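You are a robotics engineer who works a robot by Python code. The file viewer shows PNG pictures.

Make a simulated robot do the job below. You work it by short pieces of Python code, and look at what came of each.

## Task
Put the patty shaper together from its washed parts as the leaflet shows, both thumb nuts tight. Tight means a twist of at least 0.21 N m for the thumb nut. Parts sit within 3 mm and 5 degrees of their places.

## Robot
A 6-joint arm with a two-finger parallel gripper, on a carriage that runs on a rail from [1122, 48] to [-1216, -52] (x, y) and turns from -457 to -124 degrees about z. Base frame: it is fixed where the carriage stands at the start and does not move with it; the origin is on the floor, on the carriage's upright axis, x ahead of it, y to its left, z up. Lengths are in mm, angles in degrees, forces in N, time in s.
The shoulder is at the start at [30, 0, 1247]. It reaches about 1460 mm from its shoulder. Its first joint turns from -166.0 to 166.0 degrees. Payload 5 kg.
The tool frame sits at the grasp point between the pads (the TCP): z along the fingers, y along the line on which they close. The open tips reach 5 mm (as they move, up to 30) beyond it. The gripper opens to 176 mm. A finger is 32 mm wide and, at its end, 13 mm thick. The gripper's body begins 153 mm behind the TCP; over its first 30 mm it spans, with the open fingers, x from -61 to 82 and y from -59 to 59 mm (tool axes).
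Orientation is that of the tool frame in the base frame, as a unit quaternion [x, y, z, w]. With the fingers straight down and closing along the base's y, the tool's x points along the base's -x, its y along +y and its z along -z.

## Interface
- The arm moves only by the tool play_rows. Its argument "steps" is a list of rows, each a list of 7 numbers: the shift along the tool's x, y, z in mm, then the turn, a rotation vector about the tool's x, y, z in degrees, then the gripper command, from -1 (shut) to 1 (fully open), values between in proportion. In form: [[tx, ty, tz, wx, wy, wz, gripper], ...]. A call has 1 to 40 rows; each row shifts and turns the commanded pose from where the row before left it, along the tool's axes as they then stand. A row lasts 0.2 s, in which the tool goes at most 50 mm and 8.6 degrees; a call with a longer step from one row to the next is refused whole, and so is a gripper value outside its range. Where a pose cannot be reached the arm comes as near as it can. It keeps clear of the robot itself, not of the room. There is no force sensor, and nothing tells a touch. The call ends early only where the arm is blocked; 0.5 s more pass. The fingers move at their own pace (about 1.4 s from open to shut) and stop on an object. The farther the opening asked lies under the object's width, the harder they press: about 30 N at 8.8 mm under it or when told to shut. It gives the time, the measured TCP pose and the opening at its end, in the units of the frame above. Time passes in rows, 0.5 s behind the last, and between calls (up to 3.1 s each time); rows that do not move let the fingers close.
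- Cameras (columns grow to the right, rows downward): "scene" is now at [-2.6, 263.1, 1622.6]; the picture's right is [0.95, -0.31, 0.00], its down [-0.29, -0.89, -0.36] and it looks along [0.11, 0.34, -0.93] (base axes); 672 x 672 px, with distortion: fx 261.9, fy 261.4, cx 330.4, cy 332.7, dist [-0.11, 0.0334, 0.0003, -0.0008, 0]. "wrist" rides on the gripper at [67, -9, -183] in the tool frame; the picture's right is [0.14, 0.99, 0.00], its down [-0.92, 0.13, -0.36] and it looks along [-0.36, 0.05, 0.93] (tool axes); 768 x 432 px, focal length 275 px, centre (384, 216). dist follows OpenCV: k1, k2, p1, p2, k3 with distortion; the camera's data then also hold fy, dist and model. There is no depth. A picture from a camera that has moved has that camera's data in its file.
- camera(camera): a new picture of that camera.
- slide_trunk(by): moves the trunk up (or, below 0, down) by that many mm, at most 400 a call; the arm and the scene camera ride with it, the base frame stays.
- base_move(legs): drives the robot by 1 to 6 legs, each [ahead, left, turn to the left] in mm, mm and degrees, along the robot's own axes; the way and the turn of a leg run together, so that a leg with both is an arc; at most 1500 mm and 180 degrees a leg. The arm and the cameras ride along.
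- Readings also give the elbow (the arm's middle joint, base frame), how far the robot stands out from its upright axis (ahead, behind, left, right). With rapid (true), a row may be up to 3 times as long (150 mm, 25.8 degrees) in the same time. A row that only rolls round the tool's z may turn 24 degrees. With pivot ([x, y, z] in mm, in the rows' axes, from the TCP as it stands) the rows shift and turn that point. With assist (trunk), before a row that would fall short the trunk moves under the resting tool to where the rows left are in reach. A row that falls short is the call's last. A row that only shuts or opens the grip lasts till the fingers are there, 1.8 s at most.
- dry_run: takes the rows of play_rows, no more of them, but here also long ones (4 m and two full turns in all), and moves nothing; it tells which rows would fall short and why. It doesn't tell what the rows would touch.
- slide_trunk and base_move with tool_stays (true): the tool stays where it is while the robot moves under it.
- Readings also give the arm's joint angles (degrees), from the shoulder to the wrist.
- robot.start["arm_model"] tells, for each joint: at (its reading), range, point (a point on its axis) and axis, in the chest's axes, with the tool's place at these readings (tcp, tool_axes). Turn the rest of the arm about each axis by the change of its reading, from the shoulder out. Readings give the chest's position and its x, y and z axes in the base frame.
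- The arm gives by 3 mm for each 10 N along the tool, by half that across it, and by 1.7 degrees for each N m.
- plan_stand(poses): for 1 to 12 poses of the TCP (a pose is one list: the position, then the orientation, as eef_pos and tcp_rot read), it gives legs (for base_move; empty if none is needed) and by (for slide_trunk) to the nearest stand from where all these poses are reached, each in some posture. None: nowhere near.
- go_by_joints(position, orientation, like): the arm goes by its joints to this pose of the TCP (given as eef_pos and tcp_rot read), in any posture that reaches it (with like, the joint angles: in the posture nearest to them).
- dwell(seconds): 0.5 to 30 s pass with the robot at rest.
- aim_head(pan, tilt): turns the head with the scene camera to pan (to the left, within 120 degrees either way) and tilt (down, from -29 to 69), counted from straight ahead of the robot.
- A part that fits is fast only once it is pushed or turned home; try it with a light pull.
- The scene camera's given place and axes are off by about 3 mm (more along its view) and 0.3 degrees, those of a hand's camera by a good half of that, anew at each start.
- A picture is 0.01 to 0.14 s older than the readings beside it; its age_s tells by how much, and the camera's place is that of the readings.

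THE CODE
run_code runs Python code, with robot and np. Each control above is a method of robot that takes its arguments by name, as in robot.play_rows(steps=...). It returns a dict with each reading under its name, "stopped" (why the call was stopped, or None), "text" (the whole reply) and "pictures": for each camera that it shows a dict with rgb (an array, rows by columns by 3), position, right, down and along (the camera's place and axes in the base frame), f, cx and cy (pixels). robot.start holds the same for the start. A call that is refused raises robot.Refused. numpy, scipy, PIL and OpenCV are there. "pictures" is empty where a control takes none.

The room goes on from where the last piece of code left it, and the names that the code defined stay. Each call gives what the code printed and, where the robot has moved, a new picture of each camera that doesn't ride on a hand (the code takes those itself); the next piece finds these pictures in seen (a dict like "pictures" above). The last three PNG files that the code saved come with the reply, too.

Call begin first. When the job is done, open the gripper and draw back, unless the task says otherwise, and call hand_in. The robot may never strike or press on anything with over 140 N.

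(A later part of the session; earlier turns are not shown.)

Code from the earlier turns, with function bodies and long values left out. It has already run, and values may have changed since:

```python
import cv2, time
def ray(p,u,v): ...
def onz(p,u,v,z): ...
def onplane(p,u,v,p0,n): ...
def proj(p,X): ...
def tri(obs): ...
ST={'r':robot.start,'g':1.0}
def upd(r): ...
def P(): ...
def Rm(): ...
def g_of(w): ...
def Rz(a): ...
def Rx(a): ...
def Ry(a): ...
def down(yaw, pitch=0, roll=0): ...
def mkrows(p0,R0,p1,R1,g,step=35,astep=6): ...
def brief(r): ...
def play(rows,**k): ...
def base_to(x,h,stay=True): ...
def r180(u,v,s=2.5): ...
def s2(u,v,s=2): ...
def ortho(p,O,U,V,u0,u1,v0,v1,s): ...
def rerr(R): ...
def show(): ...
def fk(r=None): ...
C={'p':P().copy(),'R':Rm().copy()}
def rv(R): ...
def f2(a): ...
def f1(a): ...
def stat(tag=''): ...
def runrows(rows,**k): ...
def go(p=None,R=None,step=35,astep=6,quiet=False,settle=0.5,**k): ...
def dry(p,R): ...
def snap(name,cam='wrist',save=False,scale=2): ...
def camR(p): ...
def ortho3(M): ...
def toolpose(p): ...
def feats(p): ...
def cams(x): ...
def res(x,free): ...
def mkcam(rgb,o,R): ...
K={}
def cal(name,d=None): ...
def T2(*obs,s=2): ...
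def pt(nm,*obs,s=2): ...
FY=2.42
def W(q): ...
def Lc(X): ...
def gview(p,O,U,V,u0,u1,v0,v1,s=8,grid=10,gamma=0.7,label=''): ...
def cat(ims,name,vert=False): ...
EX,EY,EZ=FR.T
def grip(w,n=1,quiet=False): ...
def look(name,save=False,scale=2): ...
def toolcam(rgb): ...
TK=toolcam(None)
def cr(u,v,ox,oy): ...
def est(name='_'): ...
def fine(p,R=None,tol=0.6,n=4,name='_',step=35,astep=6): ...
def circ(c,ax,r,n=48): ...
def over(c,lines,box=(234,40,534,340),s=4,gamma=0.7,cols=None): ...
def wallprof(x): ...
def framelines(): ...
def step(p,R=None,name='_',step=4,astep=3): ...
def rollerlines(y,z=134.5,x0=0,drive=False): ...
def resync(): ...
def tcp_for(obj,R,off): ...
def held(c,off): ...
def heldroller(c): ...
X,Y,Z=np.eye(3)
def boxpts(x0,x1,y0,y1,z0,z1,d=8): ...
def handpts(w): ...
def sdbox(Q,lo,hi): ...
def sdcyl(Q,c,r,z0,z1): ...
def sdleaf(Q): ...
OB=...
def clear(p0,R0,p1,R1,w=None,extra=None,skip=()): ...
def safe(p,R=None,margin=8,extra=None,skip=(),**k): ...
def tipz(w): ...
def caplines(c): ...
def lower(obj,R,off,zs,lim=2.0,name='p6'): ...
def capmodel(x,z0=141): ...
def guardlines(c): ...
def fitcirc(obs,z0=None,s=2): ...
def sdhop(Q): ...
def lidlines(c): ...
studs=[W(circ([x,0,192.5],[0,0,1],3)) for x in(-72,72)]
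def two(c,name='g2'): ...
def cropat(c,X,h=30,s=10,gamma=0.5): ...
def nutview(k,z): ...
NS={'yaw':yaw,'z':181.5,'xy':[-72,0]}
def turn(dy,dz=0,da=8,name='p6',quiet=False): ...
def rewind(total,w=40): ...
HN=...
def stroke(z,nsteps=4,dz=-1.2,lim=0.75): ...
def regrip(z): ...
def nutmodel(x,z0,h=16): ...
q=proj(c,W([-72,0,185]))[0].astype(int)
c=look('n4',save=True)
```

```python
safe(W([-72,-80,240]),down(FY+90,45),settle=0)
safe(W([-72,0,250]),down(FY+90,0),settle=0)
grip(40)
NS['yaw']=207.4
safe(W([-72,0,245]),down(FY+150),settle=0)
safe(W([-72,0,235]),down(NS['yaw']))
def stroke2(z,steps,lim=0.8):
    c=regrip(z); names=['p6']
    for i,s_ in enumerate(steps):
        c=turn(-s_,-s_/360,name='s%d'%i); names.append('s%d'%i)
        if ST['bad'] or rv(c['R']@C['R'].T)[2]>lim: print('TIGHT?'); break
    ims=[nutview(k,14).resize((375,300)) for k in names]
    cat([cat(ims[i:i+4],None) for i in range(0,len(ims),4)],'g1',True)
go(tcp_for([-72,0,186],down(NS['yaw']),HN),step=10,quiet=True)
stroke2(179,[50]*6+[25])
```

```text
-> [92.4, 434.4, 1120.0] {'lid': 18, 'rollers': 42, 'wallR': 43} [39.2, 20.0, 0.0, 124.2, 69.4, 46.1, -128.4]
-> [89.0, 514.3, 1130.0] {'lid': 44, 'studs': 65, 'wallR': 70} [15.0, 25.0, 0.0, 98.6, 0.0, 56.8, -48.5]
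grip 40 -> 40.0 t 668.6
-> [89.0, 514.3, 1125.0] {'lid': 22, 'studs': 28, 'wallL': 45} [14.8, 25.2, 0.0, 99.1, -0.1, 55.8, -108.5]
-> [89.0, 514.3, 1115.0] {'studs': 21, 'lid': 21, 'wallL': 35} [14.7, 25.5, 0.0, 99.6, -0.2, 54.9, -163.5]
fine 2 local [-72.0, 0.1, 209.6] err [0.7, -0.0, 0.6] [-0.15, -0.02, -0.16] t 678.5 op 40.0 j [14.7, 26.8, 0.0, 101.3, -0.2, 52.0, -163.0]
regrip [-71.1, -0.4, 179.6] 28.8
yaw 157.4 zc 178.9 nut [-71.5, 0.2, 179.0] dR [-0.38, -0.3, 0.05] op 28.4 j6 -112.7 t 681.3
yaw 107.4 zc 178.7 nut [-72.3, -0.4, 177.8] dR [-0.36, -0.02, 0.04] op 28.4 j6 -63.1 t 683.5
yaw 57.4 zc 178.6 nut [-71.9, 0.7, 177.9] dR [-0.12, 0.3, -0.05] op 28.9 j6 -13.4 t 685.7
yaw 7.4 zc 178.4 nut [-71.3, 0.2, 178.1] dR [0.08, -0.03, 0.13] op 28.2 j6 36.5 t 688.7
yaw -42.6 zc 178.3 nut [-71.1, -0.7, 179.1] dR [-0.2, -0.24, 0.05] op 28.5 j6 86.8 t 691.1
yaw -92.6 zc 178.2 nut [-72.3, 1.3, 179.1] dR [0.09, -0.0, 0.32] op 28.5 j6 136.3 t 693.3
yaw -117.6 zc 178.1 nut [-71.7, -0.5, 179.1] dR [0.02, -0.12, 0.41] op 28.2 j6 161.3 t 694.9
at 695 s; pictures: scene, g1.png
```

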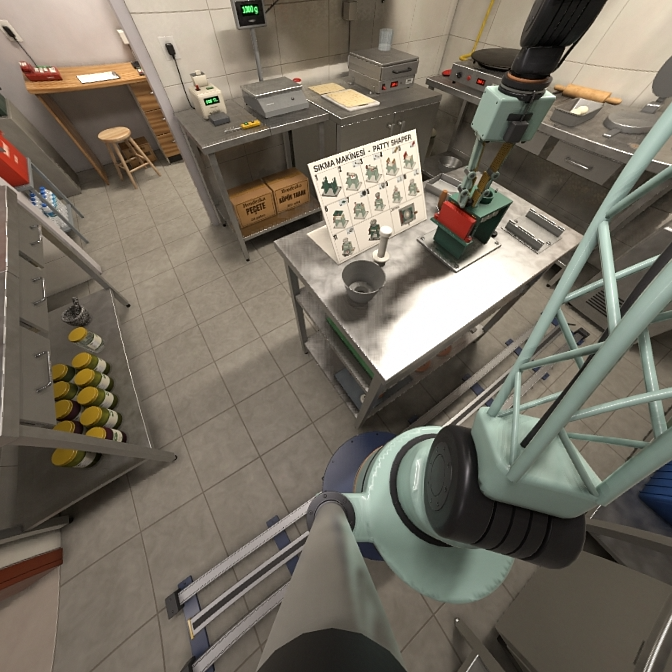

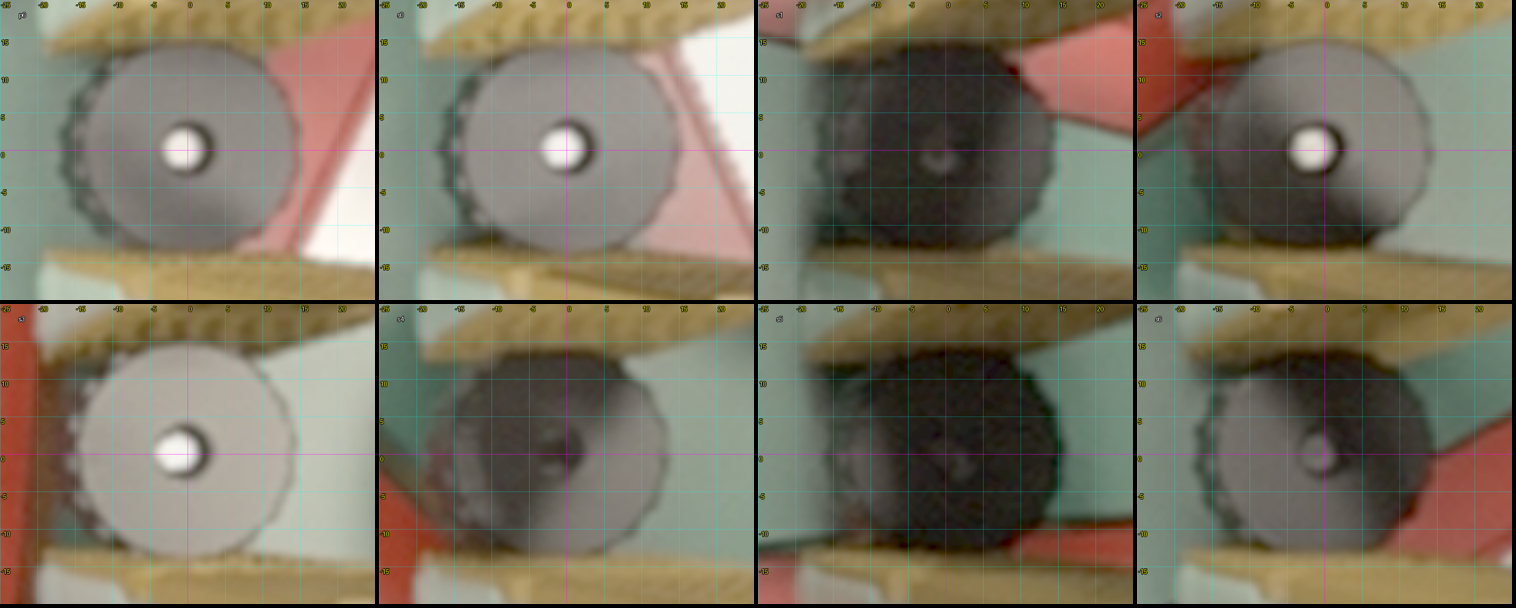

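```python
rewind(135)
c=regrip(179)
names=['p6']
for i in range(5):
    c=turn(-5,0,name='s%d'%i); names.append('s%d'%i)
def ribview(k): return gview(toolcam(K[k]['rgb']),[0,0,15],[-1,0,0],[0,1,0],-21,-8,-14,14,19,label=k,grid=50,gamma=0.8)
cat([ribview(k) for k in names],'g1')
```

```text
fine 2 local [-72.0, -0.7, 208.9] err [-0.6, -0.4, -0.1] [0.17, -0.07, -0.22] t 701.9 op 39.9 j [14.9, 26.6, 0.0, 101.6, 0.0, 51.6, 26.8]
regrip [-72.7, 0.2, 178.9] 28.8
yaw 12.4 zc 179 nut [-72.9, -0.4, 178.5] dR [0.23, -0.12, 0.14] op 28.8 j6 31.3 t 703.9
yaw 7.4 zc 179 nut [-73.6, 0.3, 179.0] dR [0.13, 0.02, 0.03] op 28.4 j6 36.5 t 704.9
yaw 2.4 zc 179 nut [-72.3, 0.7, 179.1] dR [0.28, 0.0, 0.51] op 27.8 j6 40.9 t 706.1
yaw -2.6 zc 179 nut [-72.9, 0.6, 178.8] dR [0.31, -0.09, 0.62] op 28.4 j6 45.9 t 707.2
yaw -7.6 zc 179 nut [-72.7, 0.4, 179.5] dR [0.32, -0.04, 0.29] op 28.7 j6 51.2 t 708.3
at 708 s; pictures: scene, g1.png
```

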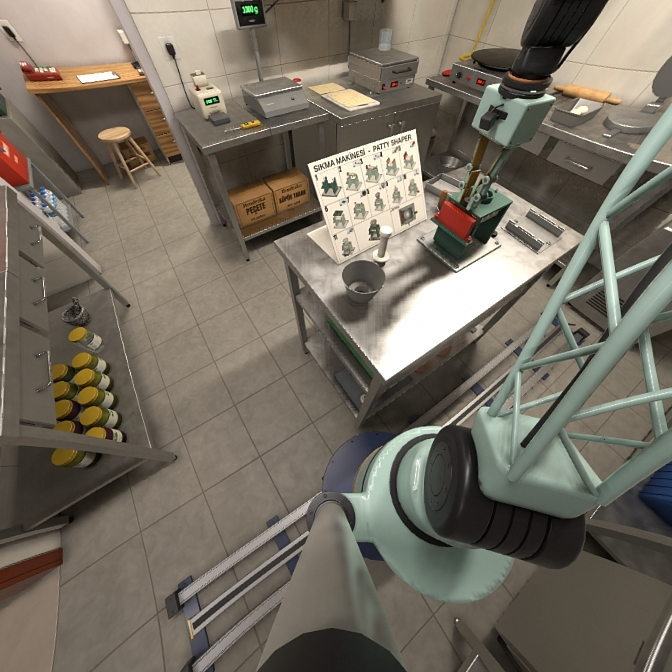

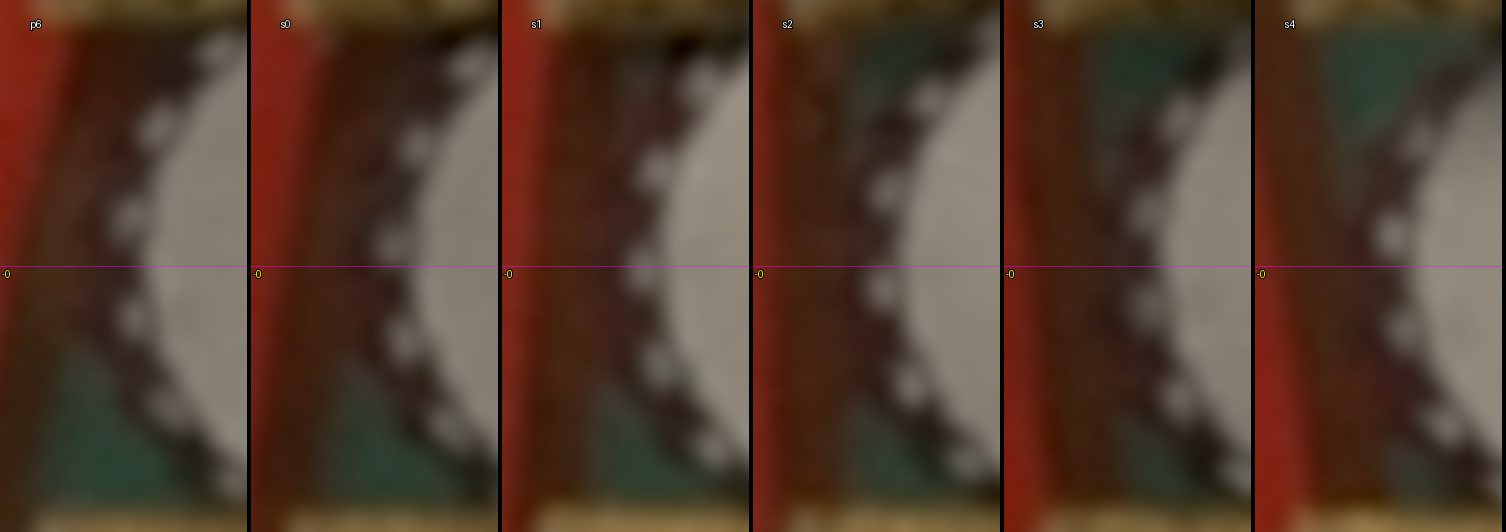

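```python
def yawerr():
    c=look('_'); return rv(c['R']@C['R'].T)[2], rv(Rm()@C['R'].T)[2], ST['r']['joint angles'][6]
def windup(n=4,da=9):
    out=[]
    for i in range(n):
        grip(0,quiet=True)
        turn(-da,0)
        a=yawerr(); grip(36,quiet=True); upd(robot.dwell(seconds=0.5)); b=yawerr()
        tq=np.mean([a[0]-b[0],a[1]-b[1]])/1.7; out.append(tq)
        print('   loaded',f2(a),'free',f2(b),'torque %.2f'%tq)
    print('mean',np.mean(out))
windup(5)
```

```text
yaw -16.6 zc 179 nut [-72.5, 0.9, 179.1] dR [0.1, 0.01, 0.39] op 28.7 j6 60.3 t 709.8
   loaded [0.39, 0.39, 60.3] free [-0.09, -0.08, 60.8] torque 0.28
yaw -25.6 zc 179 nut [-72.5, 0.6, 178.9] dR [0.0, -0.0, 0.25] op 28.6 j6 69.3 t 713.2
   loaded [0.25, 0.42, 69.3] free [-0.16, -0.05, 69.8] torque 0.26
yaw -34.6 zc 179 nut [-72.9, 1.9, 178.6] dR [0.1, -0.25, 0.49] op 28.4 j6 78.3 t 716.3
   loaded [0.49, 0.63, 78.3] free [-0.07, -0.06, 78.8] torque 0.37
yaw -43.6 zc 179 nut [-72.5, 1.0, 178.6] dR [0.19, -0.33, 0.47] op 28.7 j6 87.4 t 719.3
   loaded [0.47, 0.42, 87.4] free [-0.15, -0.09, 87.9] torque 0.33
yaw -52.6 zc 179 nut [-72.6, 0.6, 178.4] dR [-0.08, -0.25, 0.23] op 28.9 j6 96.8 t 722.7
   loaded [0.23, 0.29, 96.8] free [0.23, 0.29, 96.8] torque 0.00
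mean 0.24813404122265564
at 724 s; pictures: scene
```

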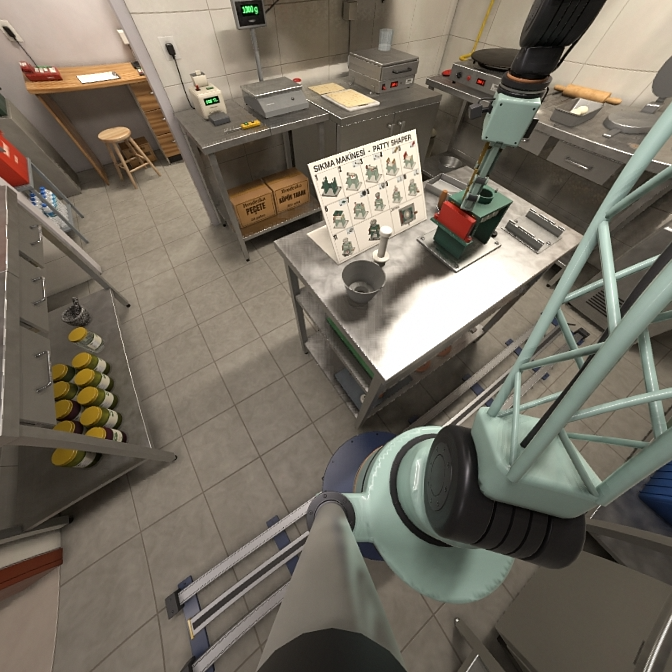

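```python
grip(42)
n_=int(np.ceil((FY+180-NS['yaw'])/23)); go(C['p']+[0,0,45],step=15,quiet=True,settle=0)
runrows([[0,0,0,0,0,-(FY+180-NS['yaw'])/n_,ST['g']]]*n_)
OB['nutL']=lambda Q:sdcyl(Lc(Q),[-72,0],15,177,196)
OB['plate']=lambda Q:sdbox(Lc(Q),[-128,-97,0],[124,95,8])
nB=pt('nutB',('f1',567,237),('f3',539,102),('f4',897,15),('c2',1044,395),('q8',550,192))
RN=down(FY+180)
for a in (0,5,10): print(a,clear(np.array([308,486,1130.]),down(FY+180,a),np.array([308,486,911.]),down(FY+180,a)))
safe([nB[0],nB[1],1130],RN)
c=look('p1')
gview(c,nB,X,Y,-40,40,-30,30,12,grid=5,gamma=0.6).save('g1.png')
```

```text
grip 42 -> 42.3 t 724.5
nutB [308.0, 486.2, 897.1] [0.5, 0.2, 0.6, 0.2, 0.1]
0 {'table': 1, 'plate': 6, 'lid': 7}
5 {'table': 0, 'plate': 3, 'lid': 20}
10 {'table': -1, 'plate': 1, 'rollers': 19}
-> [308.0, 486.2, 1130.0] {'lid': 26, 'nutL': 28, 'studs': 28} [25.9, 37.7, 0.0, 75.1, 0.0, 67.1, -149.4]
at 731 s; pictures: scene, g1.png
```

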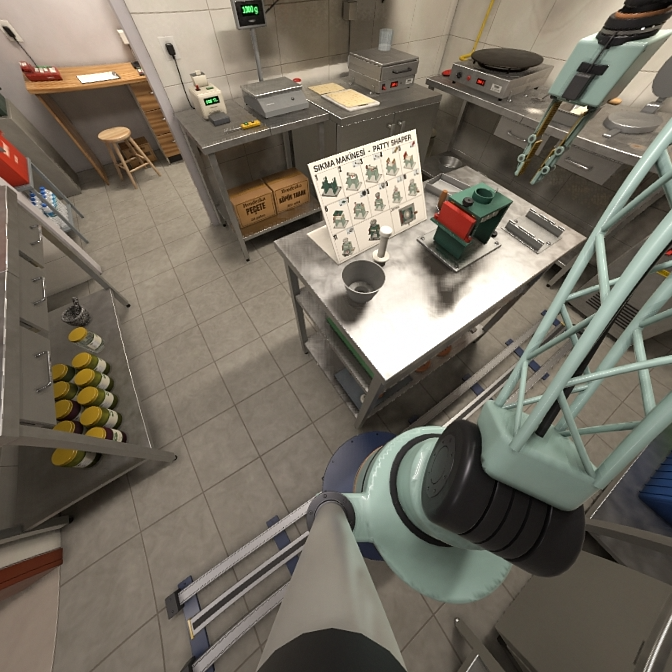

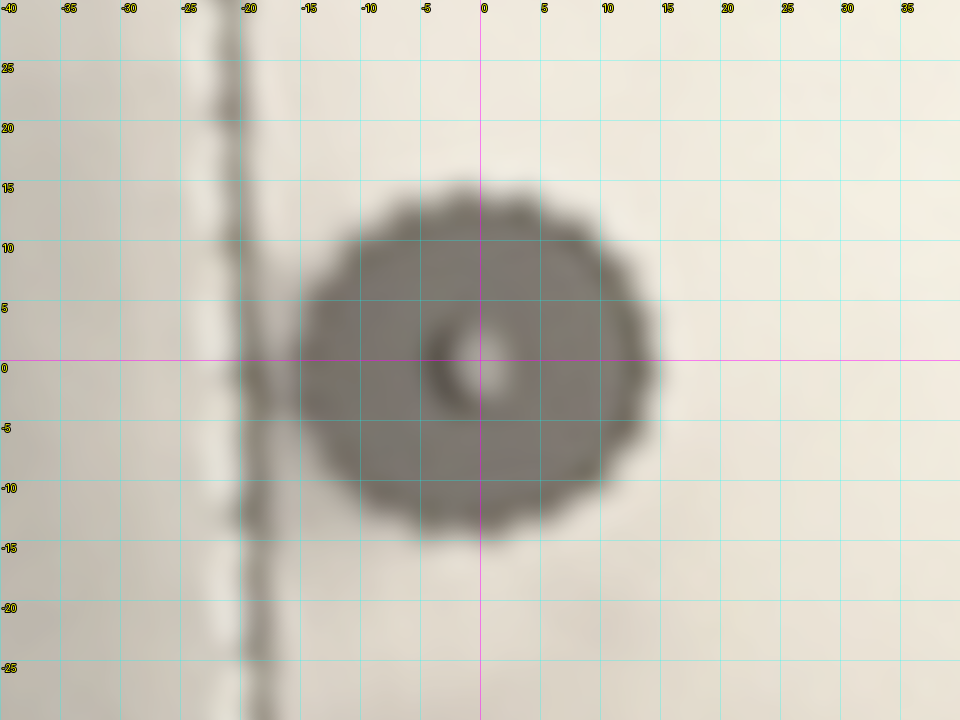

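```python
nB=np.array([307.7,486.3,897])
go([nB[0]+12,nB[1],1000],RN,step=25,quiet=True)
go([nB[0]+8,nB[1],950],RN,step=15,quiet=True)
c=fine([nB[0],nB[1],928],RN,n=2,step=8,name='p1',tol=0.5)
c=fine([nB[0],nB[1],917],RN,n=2,step=5,name='p1',tol=0.5)
c=step([nB[0],nB[1],911.2])
if c['t'][2]>912.3: c=step(C['p']-[0,0,c['t'][2]-911.2])
grip(0); upd(robot.dwell(seconds=0.5)); c=look('p2'); print(c['t'],ST['r']['opening'])
zn=c['t'][2]-897
step(C['p']+[1,0,6],step=3,name='p3')
step(C['p']+[10,0,30],step=10,name='p4')
cat([nutview(k,zn) for k in('p2','p4')],'g1')
```

```text
fine 1 local [144.5, -37.2, 48.3] err [-0.9, -0.0, 0.3] [0.02, -0.17, -0.05] t 737.3 op 42.3 j [26.0, 46.1, 0.0, 84.9, 0.0, 48.9, -149.5]
fine 1 local [144.8, -37.8, 37.6] err [-0.5, -0.6, 0.6] [-0.34, 0.21, 0.02] t 740.2 op 42.3 j [26.0, 46.8, 0.0, 84.8, -0.3, 48.6, -149.2]
cmd [145.3, -37.2, 31.2] at [143.7, -37.4, 31.4] d [-1.6, -0.2, 0.2] dR [-0.4, 0.09, -0.04] op 42.3 t 741.5
grip 0 -> 28.0 t 742.3
[306.1 486.1 911.3] 28.0
cmd [146.3, -37.3, 37.2] at [145.1, -36.0, 37.1] d [-1.2, 1.3, -0.1] dR [-0.32, 0.13, 0.01] op 28.0 t 744.3
cmd [156.3, -37.7, 67.2] at [155.3, -37.9, 66.7] d [-1.0, -0.2, -0.5] dR [-0.31, 0.13, 0.02] op 28.0 t 746.1
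at 746 s; pictures: scene, g1.png
```

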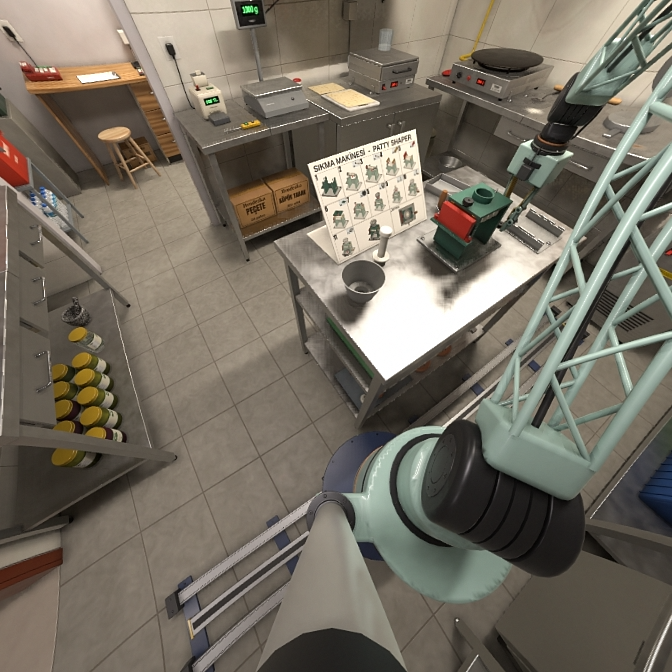

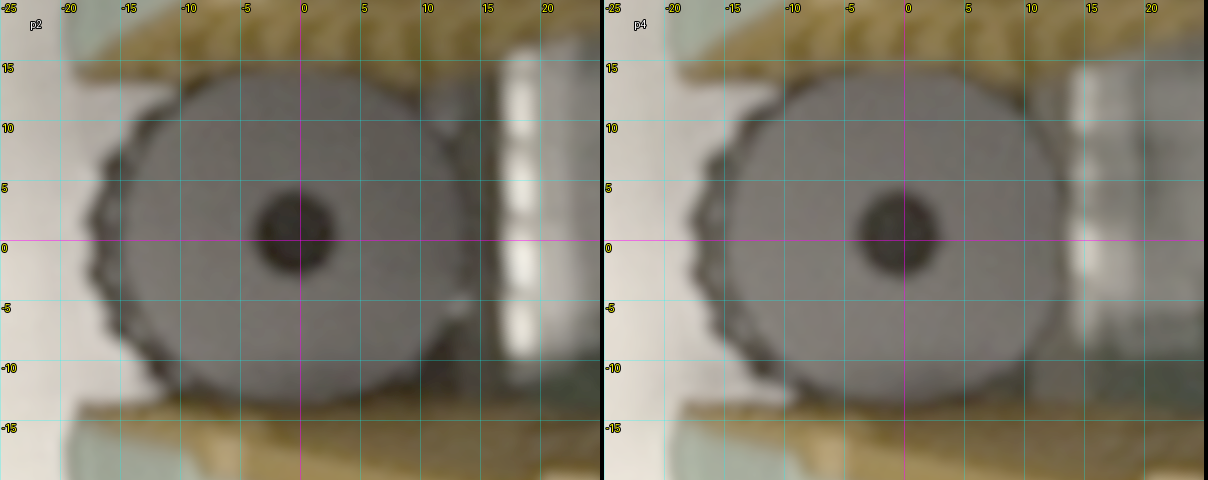

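```python
HN=np.array([0.5,0.45,30.3])
go([C['p'][0]+5,C['p'][1],1130],step=30,quiet=True,settle=0)
NS={'yaw':200.0,'z':181.5,'xy':[72,0]}; YOFF=-7.4
RN=down(NS['yaw'])
safe(tcp_for([72,0,215],RN,HN),RN)
c=fine(tcp_for([72,0,197],RN,HN),RN,n=3,step=8,name='p5',tol=0.4); print(held(c,HN))
c,ok=lower([72,0],RN,HN,[193.5,190,187,184,181],lim=2.5)
NS['z']=Lc(C['p'])[2]-HN[2]
cat([nutview('p6',zn)],'g1')
```

```text
-> [232.2, 520.6, 1125.3] {'studs': 24, 'lid': 30, 'wallR': 46} [21.1, 34.5, 0.0, 82.0, -0.1, 63.8, -162.2]
fine 2 local [72.2, 0.0, 227.3] err [0.9, -0.2, 0.0] [0.26, -0.11, -0.45] t 752.9 op 28.0 j [21.4, 34.7, 0.0, 83.8, 0.1, 61.2, -162.1]
[ 72.9  -0.1 197. ]
cmd [71.4, 0.3, 223.8] at [72.4, -0.0, 224.2] d [1.0, -0.3, 0.4] dR [0.22, -0.13, -0.29] op 28.0 t 753.9
   obj [73.1, -0.2, 193.9]
cmd [71.4, 0.3, 220.3] at [72.2, -0.4, 220.7] d [0.8, -0.6, 0.4] dR [0.18, -0.03, -0.38] op 28.0 t 754.9
   obj [72.8, -0.6, 190.4]
cmd [71.4, 0.3, 217.3] at [71.2, -0.6, 216.1] d [-0.2, -0.9, -1.2] dR [0.21, 0.06, -0.48] op 28.0 t 755.8
   obj [71.8, -0.7, 185.8]
cmd [71.4, 0.3, 214.3] at [72.1, -1.2, 213.6] d [0.8, -1.4, -0.7] dR [0.24, 0.03, -0.35] op 28.0 t 756.9
   obj [72.7, -1.3, 183.3]
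cmd [71.4, 0.3, 211.3] at [70.4, -0.7, 212.8] d [-0.9, -1.0, 1.5] dR [0.15, 0.02, -0.31] op 28.0 t 757.8
   obj [71.0, -0.9, 182.5]
at 758 s; pictures: scene, g1.png
```

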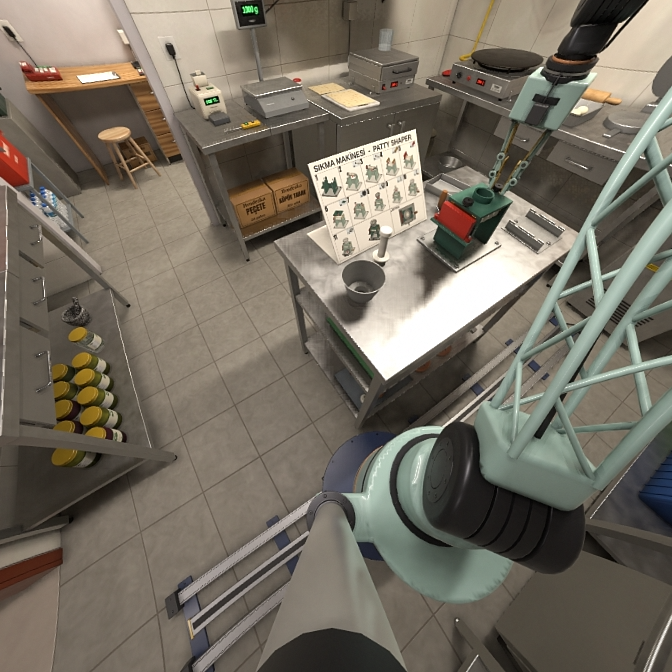

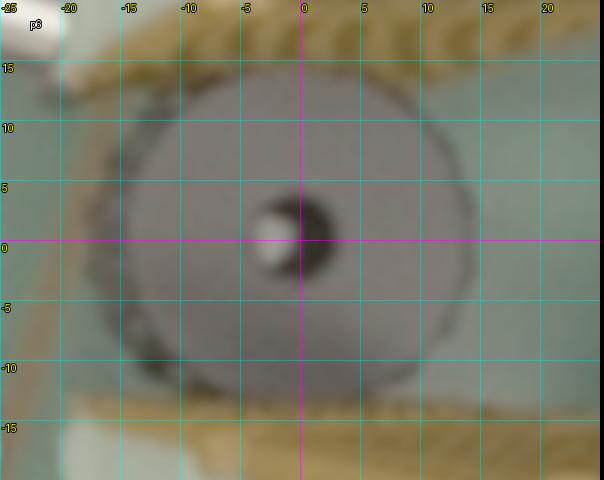

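```python
c=turn(0,-0.7)
for i in range(4): c=turn(-80,-0.3,name='s%d'%i)
z0=held(c,HN)[2]
c=turn(0,6); zpull=held(c,HN)[2]; c=turn(0,-4)
HN=np.array([0.5,0.4,30.0])
if zpull<z0+1.5:
    for z in (182.0,181.0,180.0):
        t,_=stroke(z,nsteps=4,dz=-1.0,lim=1.0)
        if t: break
cat([nutview('s%d'%i,14).resize((375,300)) for i in range(4)],'g1')
```

```text
yaw 200.0 zc 180.3 nut [71.5, -0.0, 182.9] dR [0.28, 0.04, -0.4] op 28.0 j6 -162.3 t 758.8
yaw 120.0 zc 180.0 nut [72.2, 0.5, 182.9] dR [0.43, -0.1, -0.34] op 28.0 j6 -82.4 t 761.7
yaw 40.0 zc 179.7 nut [72.9, 1.2, 181.5] dR [0.42, -0.18, -0.24] op 28.0 j6 -2.5 t 764.6
yaw -40.0 zc 179.4 nut [72.7, -0.1, 181.2] dR [0.58, -0.16, -0.34] op 28.0 j6 77.3 t 767.4
yaw -120.0 zc 179.1 nut [72.3, -0.4, 181.3] dR [0.13, 0.07, -0.03] op 28.0 j6 157.4 t 770.3
yaw -120.0 zc 185.1 nut [72.2, -0.6, 181.8] dR [0.16, 0.12, -0.0] op 28.0 j6 157.3 t 771.2
yaw -120.0 zc 181.1 nut [72.4, -0.6, 181.8] dR [0.15, 0.06, -0.03] op 28.0 j6 157.3 t 772.0
fine 2 local [71.9, 1.0, 211.6] err [0.5, 0.8, -0.4] [-0.07, 0.27, -0.2] t 780.5 op 40.2 j [21.3, 35.5, 0.0, 84.3, 0.0, 60.3, -162.2]
regrip [72.4, 0.2, 181.4] 28.7
yaw 119.0 zc 181.8 nut [72.5, -0.2, 181.1] dR [-0.12, 0.08, -0.51] op 28.7 j6 -80.9 t 784.3
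yaw 38.0 zc 181.5 nut [71.8, -0.4, 180.9] dR [-0.05, 0.24, -0.39] op 28.7 j6 -0.2 t 787.4
yaw -43.0 zc 181.2 nut [71.4, 0.6, 181.1] dR [0.16, 0.11, -0.13] op 28.7 j6 80.4 t 790.4
yaw -124.0 zc 181.0 nut [71.9, -0.1, 181.5] dR [-0.24, 0.28, 0.01] op 28.7 j6 161.6 t 793.4
fine 2 local [72.1, 0.6, 210.6] err [0.7, 0.4, -0.4] [0.03, 0.09, 0.26] t 801.9 op 39.5 j [21.4, 35.5, 0.0, 84.5, 0.0, 60.0, -162.7]
regrip [72.7, 0.4, 180.6] 28.9
yaw 119.0 zc 180.8 nut [72.2, -0.3, 180.2] dR [0.08, 0.03, 0.29] op 28.9 j6 -81.8 t 805.7
yaw 38.0 zc 180.5 nut [71.0, -0.7, 180.4] dR [-0.06, 0.42, 0.2] op 28.9 j6 -0.9 t 808.8
yaw -43.0 zc 180.2 nut [71.1, 0.5, 179.8] dR [0.31, 0.32, 0.06] op 28.9 j6 80.0 t 811.8
yaw -124.0 zc 180.0 nut [72.4, -0.5, 179.5] dR [0.08, 0.18, 0.39] op 28.9 j6 160.9 t 814.8
fine 2 local [71.7, -0.2, 211.4] err [0.3, -0.4, 1.4] [0.23, -0.02, 0.15] t 823.0 op 40.4 j [21.4, 35.4, 0.0, 84.8, 0.2, 59.6, -162.9]
regrip [73.1, 0.4, 180.4] 28.1
yaw 119.0 zc 179.8 nut [72.5, -1.1, 179.8] dR [0.26, 0.09, -0.29] op 28.1 j6 -81.5 t 826.6
yaw 38.0 zc 179.5 nut [70.9, -0.7, 179.9] dR [0.01, 0.16, -0.04] op 28.1 j6 -0.6 t 829.6
yaw -43.0 zc 179.2 nut [71.8, -0.2, 179.4] dR [0.38, 0.16, -0.11] op 28.1 j6 80.2 t 832.6
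yaw -124.0 zc 179.0 nut [72.1, 0.6, 179.4] dR [0.35, -0.35, -0.2] op 28.1 j6 161.6 t 835.6
at 836 s; pictures: scene, g1.png
```

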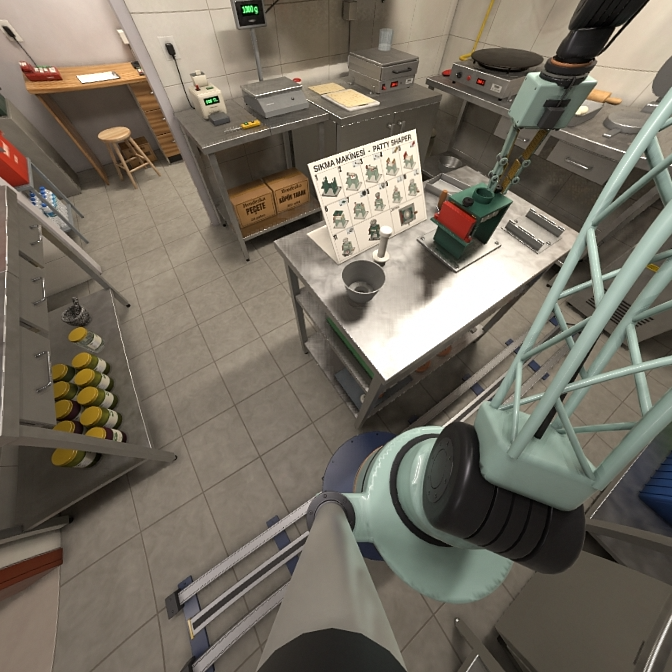

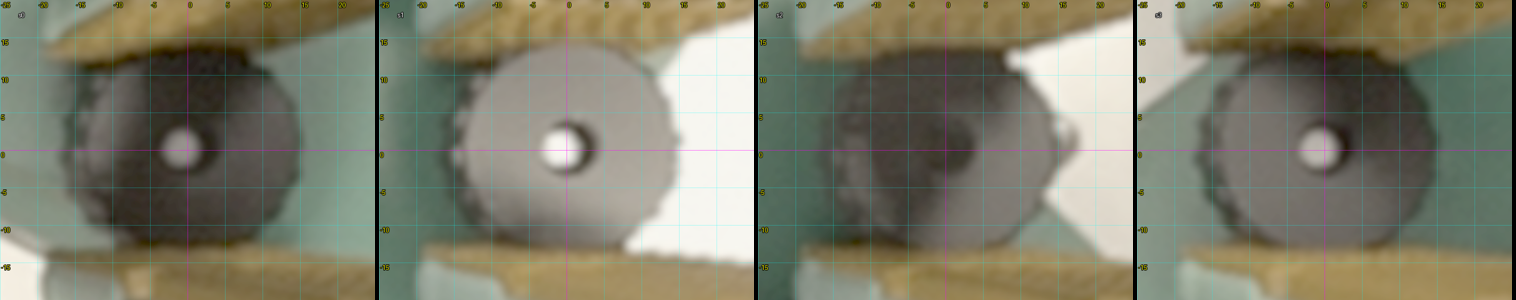

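```python
rewind(200-NS['yaw']); c=regrip(178.8)
ops=[ST['r']['opening']]
for i in range(10):
    c=turn(-32,-0.05); ops.append(ST['r']['opening'])
    if len(set(ops))>=3: break
print(ops)
```

```text
fine 2 local [71.5, 0.7, 208.4] err [0.1, 0.5, -0.4] [-0.14, 0.2, 0.03] t 844.2 op 39.8 j [21.3, 35.7, 0.0, 84.4, 0.1, 60.3, -162.6]
regrip [72.7, 0.5, 178.8] 28.3
yaw 168.0 zc 178.8 nut [72.2, 0.0, 178.6] dR [0.05, 0.09, 0.09] op 28.3 j6 -130.6 t 847.1
yaw 136.0 zc 178.7 nut [72.1, -0.0, 178.3] dR [-0.01, 0.07, 0.11] op 28.3 j6 -98.6 t 848.8
yaw 104.0 zc 178.6 nut [71.9, -0.1, 178.5] dR [-0.45, 0.44, 0.16] op 28.3 j6 -66.5 t 850.6
yaw 72.0 zc 178.6 nut [71.6, 0.5, 178.2] dR [-0.08, 0.47, 0.08] op 28.3 j6 -34.7 t 852.2
yaw 40.0 zc 178.5 nut [71.4, 0.4, 178.2] dR [0.01, 0.75, 0.23] op 28.3 j6 -3.1 t 853.8
yaw 8.0 zc 178.5 nut [72.1, 0.5, 178.6] dR [0.26, 0.47, 0.08] op 28.3 j6 29.0 t 855.7
yaw -24.0 zc 178.4 nut [71.9, -0.1, 179.1] dR [0.26, 0.69, 0.09] op 28.3 j6 60.8 t 857.5
yaw -56.0 zc 178.4 nut [72.0, 1.1, 178.8] dR [0.08, 0.17, 0.27] op 27.9 j6 93.1 t 859.1
yaw -88.0 zc 178.3 nut [71.9, 0.5, 178.9] dR [0.02, 0.28, 0.13] op 28.6 j6 125.1 t 860.8
[28.3, 28.3, 28.3, 28.3, 28.3, 28.3, 28.3, 28.3, 27.9, 28.6]
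at 861 s; pictures: scene
```

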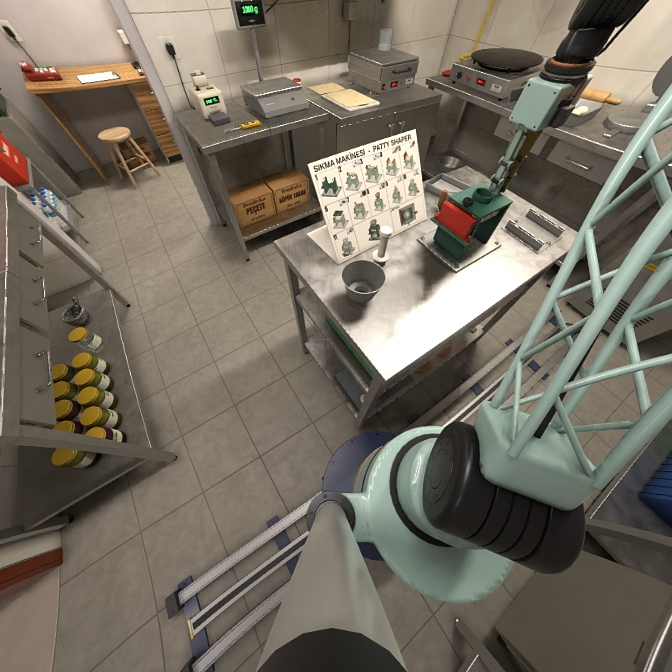

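```python
rewind(130-NS['yaw']); c=regrip(178.6)
c=turn(-70,0,da=4)
names=[]
for i in range(5):
    c=turn(-5,0,name='s%d'%i); names.append('s%d'%i)
cat([ribview(k) for k in names],'g1')
grip(36,quiet=True)
windup(6)
```

```text
fine 2 local [72.0, 0.7, 208.7] err [-0.0, 0.1, 0.1] [0.29, 0.11, -0.3] t 868.2 op 40.1 j [21.4, 35.5, 0.0, 84.7, 0.3, 59.7, -92.3]
regrip [71.6, -1.0, 179.0] 28.3
yaw 60.0 zc 178.6 nut [72.1, 0.7, 179.6] dR [-0.06, 0.11, -0.1] op 28.3 j6 -22.4 t 873.9
yaw 55.0 zc 178.6 nut [72.5, 1.0, 178.9] dR [0.02, -0.13, 0.05] op 27.5 j6 -17.3 t 875.0
yaw 50.0 zc 178.6 nut [72.7, 2.0, 179.1] dR [0.28, -0.36, 0.5] op 28.3 j6 -12.8 t 876.0
yaw 45.0 zc 178.6 nut [72.0, 0.7, 178.9] dR [0.06, -0.23, 0.08] op 28.3 j6 -7.4 t 877.2
yaw 40.0 zc 178.6 nut [72.4, 1.4, 178.9] dR [0.17, -0.42, 0.24] op 28.7 j6 -2.6 t 878.2
yaw 35.0 zc 178.6 nut [71.9, 1.1, 178.8] dR [0.14, -0.19, 0.1] op 28.7 j6 2.6 t 879.2
yaw 26.0 zc 178.6 nut [71.7, 0.6, 178.6] dR [0.21, 0.14, -0.1] op 28.3 j6 11.4 t 882.7
   loaded [-0.1, -0.12, 11.4] free [-0.09, -0.12, 11.4] torque -0.00
yaw 17.0 zc 178.6 nut [72.2, 0.3, 179.2] dR [-0.04, -0.29, 0.25] op 28.5 j6 20.5 t 886.3
   loaded [0.25, 0.25, 20.5] free [-0.23, -0.32, 21.1] torque 0.31
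yaw 8.0 zc 178.6 nut [72.7, 0.2, 179.5] dR [0.01, 0.09, -0.03] op 28.8 j6 29.5 t 889.4
   loaded [-0.03, 0.02, 29.5] free [-0.09, 0.02, 29.6] torque 0.01
yaw -1.0 zc 178.6 nut [72.9, -0.1, 179.2] dR [-0.14, -0.25, -0.14] op 29.1 j6 38.9 t 892.7
   loaded [-0.14, -0.15, 38.9] free [-0.12, -0.03, 38.6] torque -0.04
yaw -10.0 zc 178.6 nut [73.1, 0.1, 179.1] dR [-0.08, 0.07, -0.01] op 28.4 j6 47.6 t 895.9
   loaded [-0.01, 0.02, 47.6] free [0.08, 0.02, 47.6] torque -0.03
yaw -19.0 zc 178.6 nut [72.2, 0.3, 179.0] dR [-0.05, -0.34, 0.34] op 28.5 j6 56.4 t 899.2
   loaded [0.34, 0.36, 56.4] free [-0.13, -0.11, 56.5] torque 0.27
mean 0.08850679472062328
at 900 s; pictures: scene, g1.png
```

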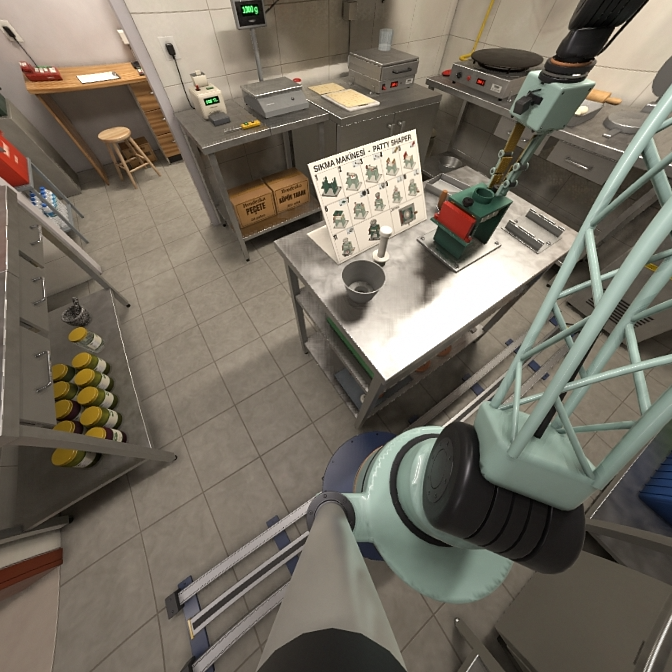

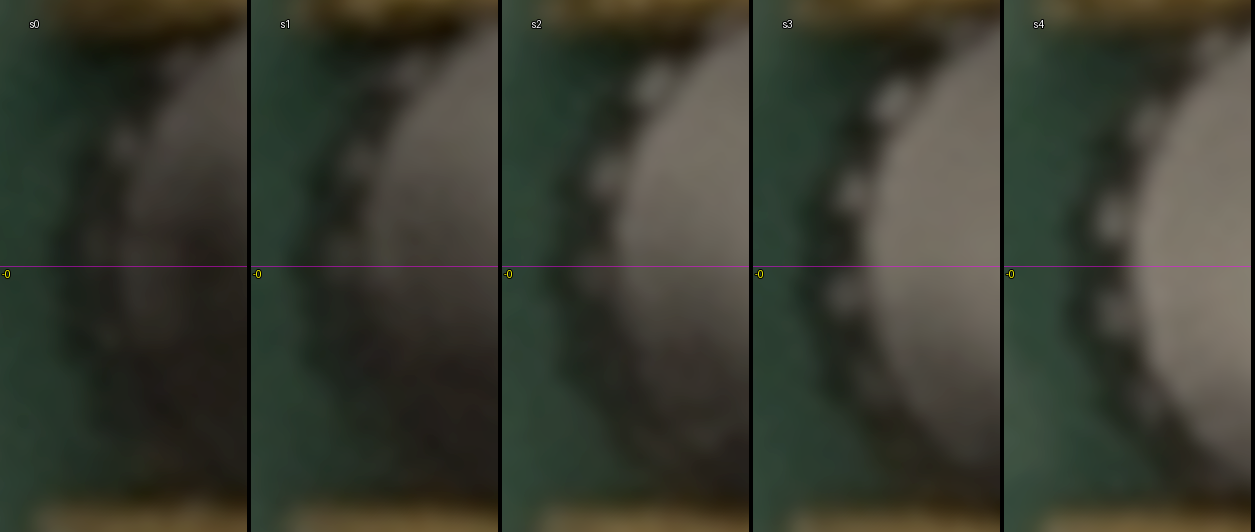

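```python
def sweep(n=16,da=1.5):
    upd(robot.dwell(seconds=0.5)); b=yawerr()[0]
    grip(0,quiet=True); out=[]
    for i in range(n):
        runrows([[0,0,0,0,0,da,ST['g']]]); NS['yaw']-=da; upd(robot.dwell(seconds=1.0))
        a=yawerr(); out.append((round(NS['yaw'],1),round(float((a[0]+a[1])/2-b)/1.7,2),ST['r']['opening']))
    print(out); return out
o=sweep(20)
```

```text
[(-20.5, 0.1, 28.3), (-22.0, 0.27, 28.5), (-23.5, 0.11, 28.5), (-25.0, 0.1, 28.5), (-26.5, 0.2, 28.5), (-28.0, 0.11, 28.5), (-29.5, 0.12, 28.5), (-31.0, 0.08, 28.5), (-32.5, 0.17, 28.5), (-34.0, 0.12, 28.5), (-35.5, 0.12, 28.5), (-37.0, 0.23, 28.5), (-38.5, 0.02, 28.5), (-40.0, 0.14, 28.5), (-41.5, 0.04, 28.5), (-43.0, 0.01, 28.4), (-44.5, 0.14, 28.4), (-46.0, 0.05, 28.4), (-47.5, 0.16, 27.6), (-49.0, 0.06, 27.6)]
at 932 s; pictures: scene
```

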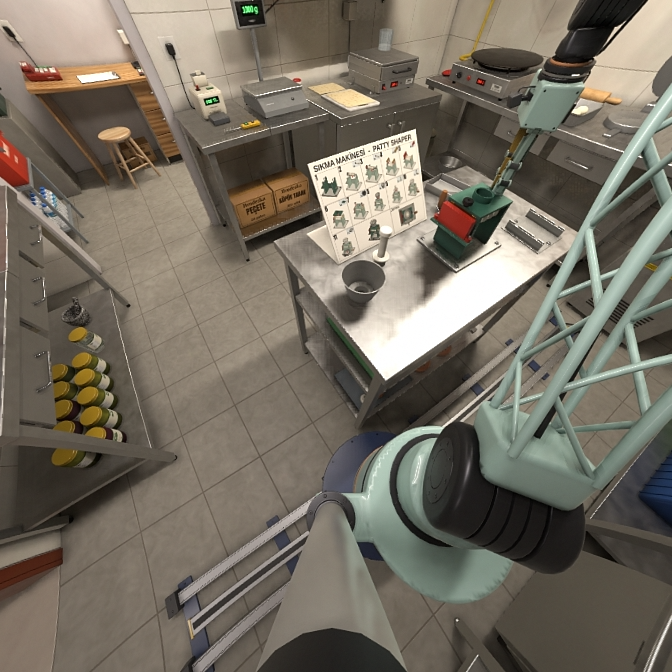

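```python
from scipy.ndimage import map_coordinates
def ribphase(c,ztop=195.2):
    zt=Lc(c['t'])[2]-ztop
    g=cv2.cvtColor(c['rgb'],cv2.COLOR_RGB2GRAY).astype(float)
    th=np.radians(np.linspace(-42,42,85))
    def samp(x0,r,z):
        q=proj(TK,np.c_[x0+r*np.cos(th),0.45+r*np.sin(th),np.full_like(th,z)]); return map_coordinates(g,[q[:,1],q[:,0]],order=3)
    xs=np.arange(-3,3.01,0.1); sc=[(samp(x,13.4,zt)-samp(x,14.6,zt)).mean() for x in xs]; x0=xs[np.argmax(sc)]
    v=sum(samp(x0,r,zt) for r in(14.7,15.0,15.3)); v=v-np.polyval(np.polyfit(th,v,3),th)
    h=(v*np.hanning(len(th))*np.exp(1j*18*th)).sum(); ph=np.degrees(np.angle(h))/18
    d=c['R']@np.array([np.cos(np.radians(ph)),np.sin(np.radians(ph)),0])
    return round(ph,1),round(np.degrees(np.arctan2(d[1],d[0]))%20,1),round(abs(h)/len(th),1),round(x0,1)
for k in names: print(ribphase(K[k]))
rewind(35-NS['yaw']); c=regrip(177.8); print(ribphase(c))
for i in range(12):
    c=turn(-4,0); print('     rib',ribphase(c))
```

```text
(np.float64(2.4), np.float64(12.7), np.float64(3.4), np.float64(0.9))
(np.float64(-0.7), np.float64(11.2), np.float64(4.3), np.float64(1.3))
(np.float64(-3.7), np.float64(8.8), np.float64(7.2), np.float64(1.3))
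(np.float64(-7.2), np.float64(7.5), np.float64(11.3), np.float64(1.3))
(np.float64(7.9), np.float64(7.2), np.float64(12.8), np.float64(0.6))
fine 2 local [71.7, 0.4, 208.0] err [-1.0, 0.5, 0.2] [0.06, 0.05, 0.17] t 938.3 op 39.9 j [21.3, 35.6, 0.0, 84.8, 0.1, 59.6, 2.4]
regrip [71.2, -0.5, 177.5] 28.3
(np.float64(-0.7), np.float64(15.9), np.float64(16.0), np.float64(0.0))
yaw 31.0 zc 177.8 nut [71.5, -0.6, 177.9] dR [-0.03, 0.0, 0.44] op 28.7 j6 6.2 t 940.6
     rib (np.float64(-3.7), np.float64(15.1), np.float64(15.2), np.float64(0.0))
yaw 27.0 zc 177.8 nut [71.5, -0.4, 177.8] dR [-0.06, -0.07, 0.21] op 28.7 j6 10.5 t 941.7
     rib (np.float64(-7.5), np.float64(14.7), np.float64(14.9), np.float64(0.1))
yaw 23.0 zc 177.8 nut [71.7, -0.8, 178.2] dR [-0.31, -0.16, 0.06] op 28.7 j6 14.8 t 942.7
     rib (np.float64(8.3), np.float64(14.8), np.float64(15.5), np.float64(0.0))
yaw 19.0 zc 177.8 nut [70.9, -0.1, 178.2] dR [-0.24, -0.15, 0.38] op 28.7 j6 18.6 t 943.7
     rib (np.float64(4.3), np.float64(15.1), np.float64(18.0), np.float64(-0.2))
yaw 15.0 zc 177.8 nut [71.0, -0.7, 177.9] dR [-0.37, 0.19, 0.08] op 28.3 j6 22.6 t 944.9
     rib (np.float64(0.6), np.float64(14.5), np.float64(13.7), np.float64(-0.3))
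yaw 11.0 zc 177.8 nut [70.5, -0.6, 178.5] dR [-0.29, 0.16, 0.31] op 28.3 j6 26.4 t 946.3
     rib (np.float64(-3.3), np.float64(14.6), np.float64(15.1), np.float64(-0.7))
yaw 7.0 zc 177.8 nut [71.2, -0.9, 178.1] dR [-0.22, 0.09, 0.55] op 28.1 j6 30.0 t 947.3
     rib (np.float64(-6.3), np.float64(13.8), np.float64(15.9), np.float64(-0.6))
yaw 3.0 zc 177.8 nut [70.5, 0.4, 178.5] dR [-0.17, 0.32, 0.56] op 28.2 j6 34.1 t 948.4
     rib (np.float64(-9.3), np.float64(12.9), np.float64(15.2), np.float64(-0.8))
yaw -1.0 zc 177.8 nut [71.2, 0.5, 178.9] dR [-0.06, 0.4, 0.52] op 28.2 j6 37.9 t 949.4
     rib (np.float64(7.4), np.float64(12.1), np.float64(17.8), np.float64(-0.5))
yaw -5.0 zc 177.8 nut [71.9, 0.7, 177.4] dR [-0.14, 0.04, 0.42] op 28.8 j6 42.2 t 950.4
     rib (np.float64(3.7), np.float64(11.8), np.float64(17.4), np.float64(0.6))
yaw -9.0 zc 177.8 nut [72.2, 0.4, 177.7] dR [0.06, 0.12, 0.32] op 28.8 j6 46.1 t 951.5
     rib (np.float64(-0.0), np.float64(11.4), np.float64(17.6), np.float64(0.6))
yaw -13.0 zc 177.8 nut [72.9, 0.0, 178.7] dR [0.15, 0.04, 0.63] op 28.8 j6 49.8 t 952.5
     rib (np.float64(-3.5), np.float64(11.1), np.float64(12.8), np.float64(1.1))
at 953 s; pictures: scene
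```

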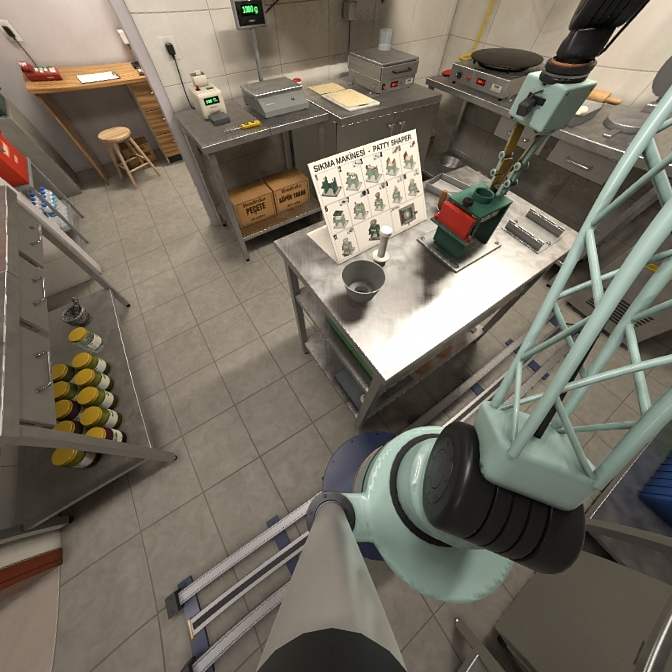

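```python
def rp(c):
    r=ribphase(c); return float(r[1])
import io,contextlib
def quiet(f,*a,**k):
    with contextlib.redirect_stdout(io.StringIO()): return f(*a,**k)
def cycle(y0=35,amt=48,da=4,z=177.8):
    quiet(rewind,y0-NS['yaw'],36); c=quiet(regrip,z); b=rv(c['R']@C['R'].T)[2]; p0=rp(c); ps=[];ts=[]
    for i in range(3):
        c=quiet(turn,-amt/3,0,da=da); ps.append(rp(c)); ts.append(round(float(rv(c['R']@C['R'].T)[2]-b)/1.7,2))
    print('t',ST['r']['clock'],'phase',p0,ps,'torque',ts,'z',f1(held(c,HN)))
for i in range(6): cycle()
```

```text
t 963.8 phase 11.5 [10.6, 10.0, 8.8] torque [0.23, 0.36, 0.11] z [71.1, 1.1, 178.5]
t 975.8 phase 8.9 [8.6, 7.8, 6.5] torque [0.04, 0.07, -0.09] z [73.6, -0.2, 178.1]
t 988.0 phase 6.8 [6.4, 5.9, 4.7] torque [0.27, 0.07, 0.26] z [72.7, 0.7, 178.0]
t 1000.3 phase 4.8 [3.5, 4.1, 2.3] torque [0.26, 0.14, 0.47] z [71.6, 0.7, 176.9]
t 1012.1 phase 3.0 [2.1, 1.5, 0.2] torque [0.36, 0.18, 0.21] z [72.5, -0.6, 177.4]
t 1022.5 phase 1.0 [20.0, 19.1, 18.2] torque [0.32, 0.24, 0.39] z [70.7, 0.3, 177.0]
at 1023 s; pictures: scene
```

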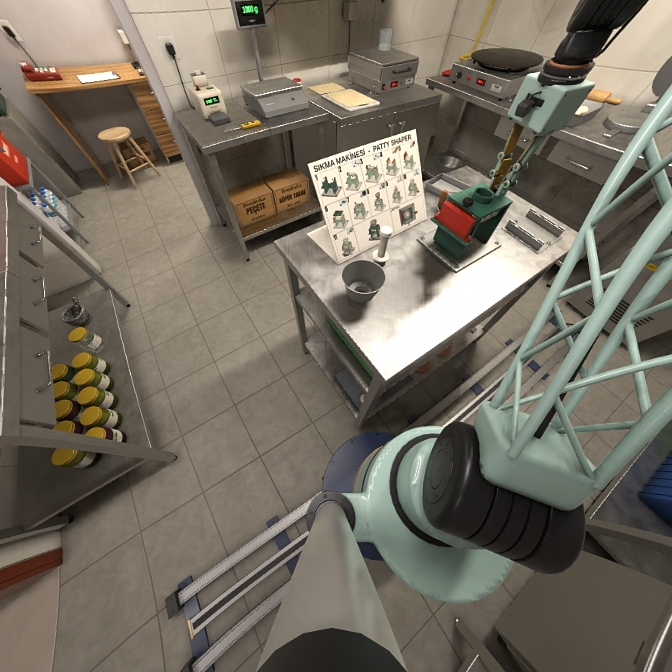

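```python
grip(42)
go(C['p']+[0,0,50],step=15,quiet=True,settle=0)
OB['nutR']=lambda Q:sdcyl(Lc(Q),[72,0],15,177,196)
safe([60,480,1140],down(FY),settle=0)
base_to(-620,59); resync()
grip(150)
RH=down(FY)
safe([-282,499,1100],RH,settle=0)
safe([-282,499,1030],RH)
c=look('p1',save=True)
cat([gview(c,[-282,499,z],EX,EY,-70,70,-70,70,5.4,label=str(z)) for z in(969,902)],'g1')
```

```text
grip 42 -> 42.0 t 1023.1
-> [60.0, 480.0, 1140.0] {'nutR': 32, 'lid': 32, 'nutL': 33} [15.0, 20.9, 0.0, 104.5, -0.5, 54.3, 41.8]
t 1030.0 p [63.7, 479.4, 1139.1] q [-0.02, 1.0, -0.002, 0.0] open 42.0 j [22.8, 31.6, 0.0, 85.6, -0.3, 62.8, 33.9] 
[-614.2, -27.5, 58.7]
grip 150 -> 149.9 t 1032.0
-> [-282.0, 499.0, 1100.0] {'nutL': 56, 'studs': 65, 'lid': 68} [0.9, 16.0, 0.0, 118.0, -0.7, 45.9, 56.2]
-> [-282.0, 499.0, 1030.0] {'hopper': 48, 'tamper': 92, 'leaflet': 109} [1.0, 20.5, 0.0, 122.2, -0.5, 37.4, 55.9]
at 1036 s; pictures: scene, p1.png, g1.png
```

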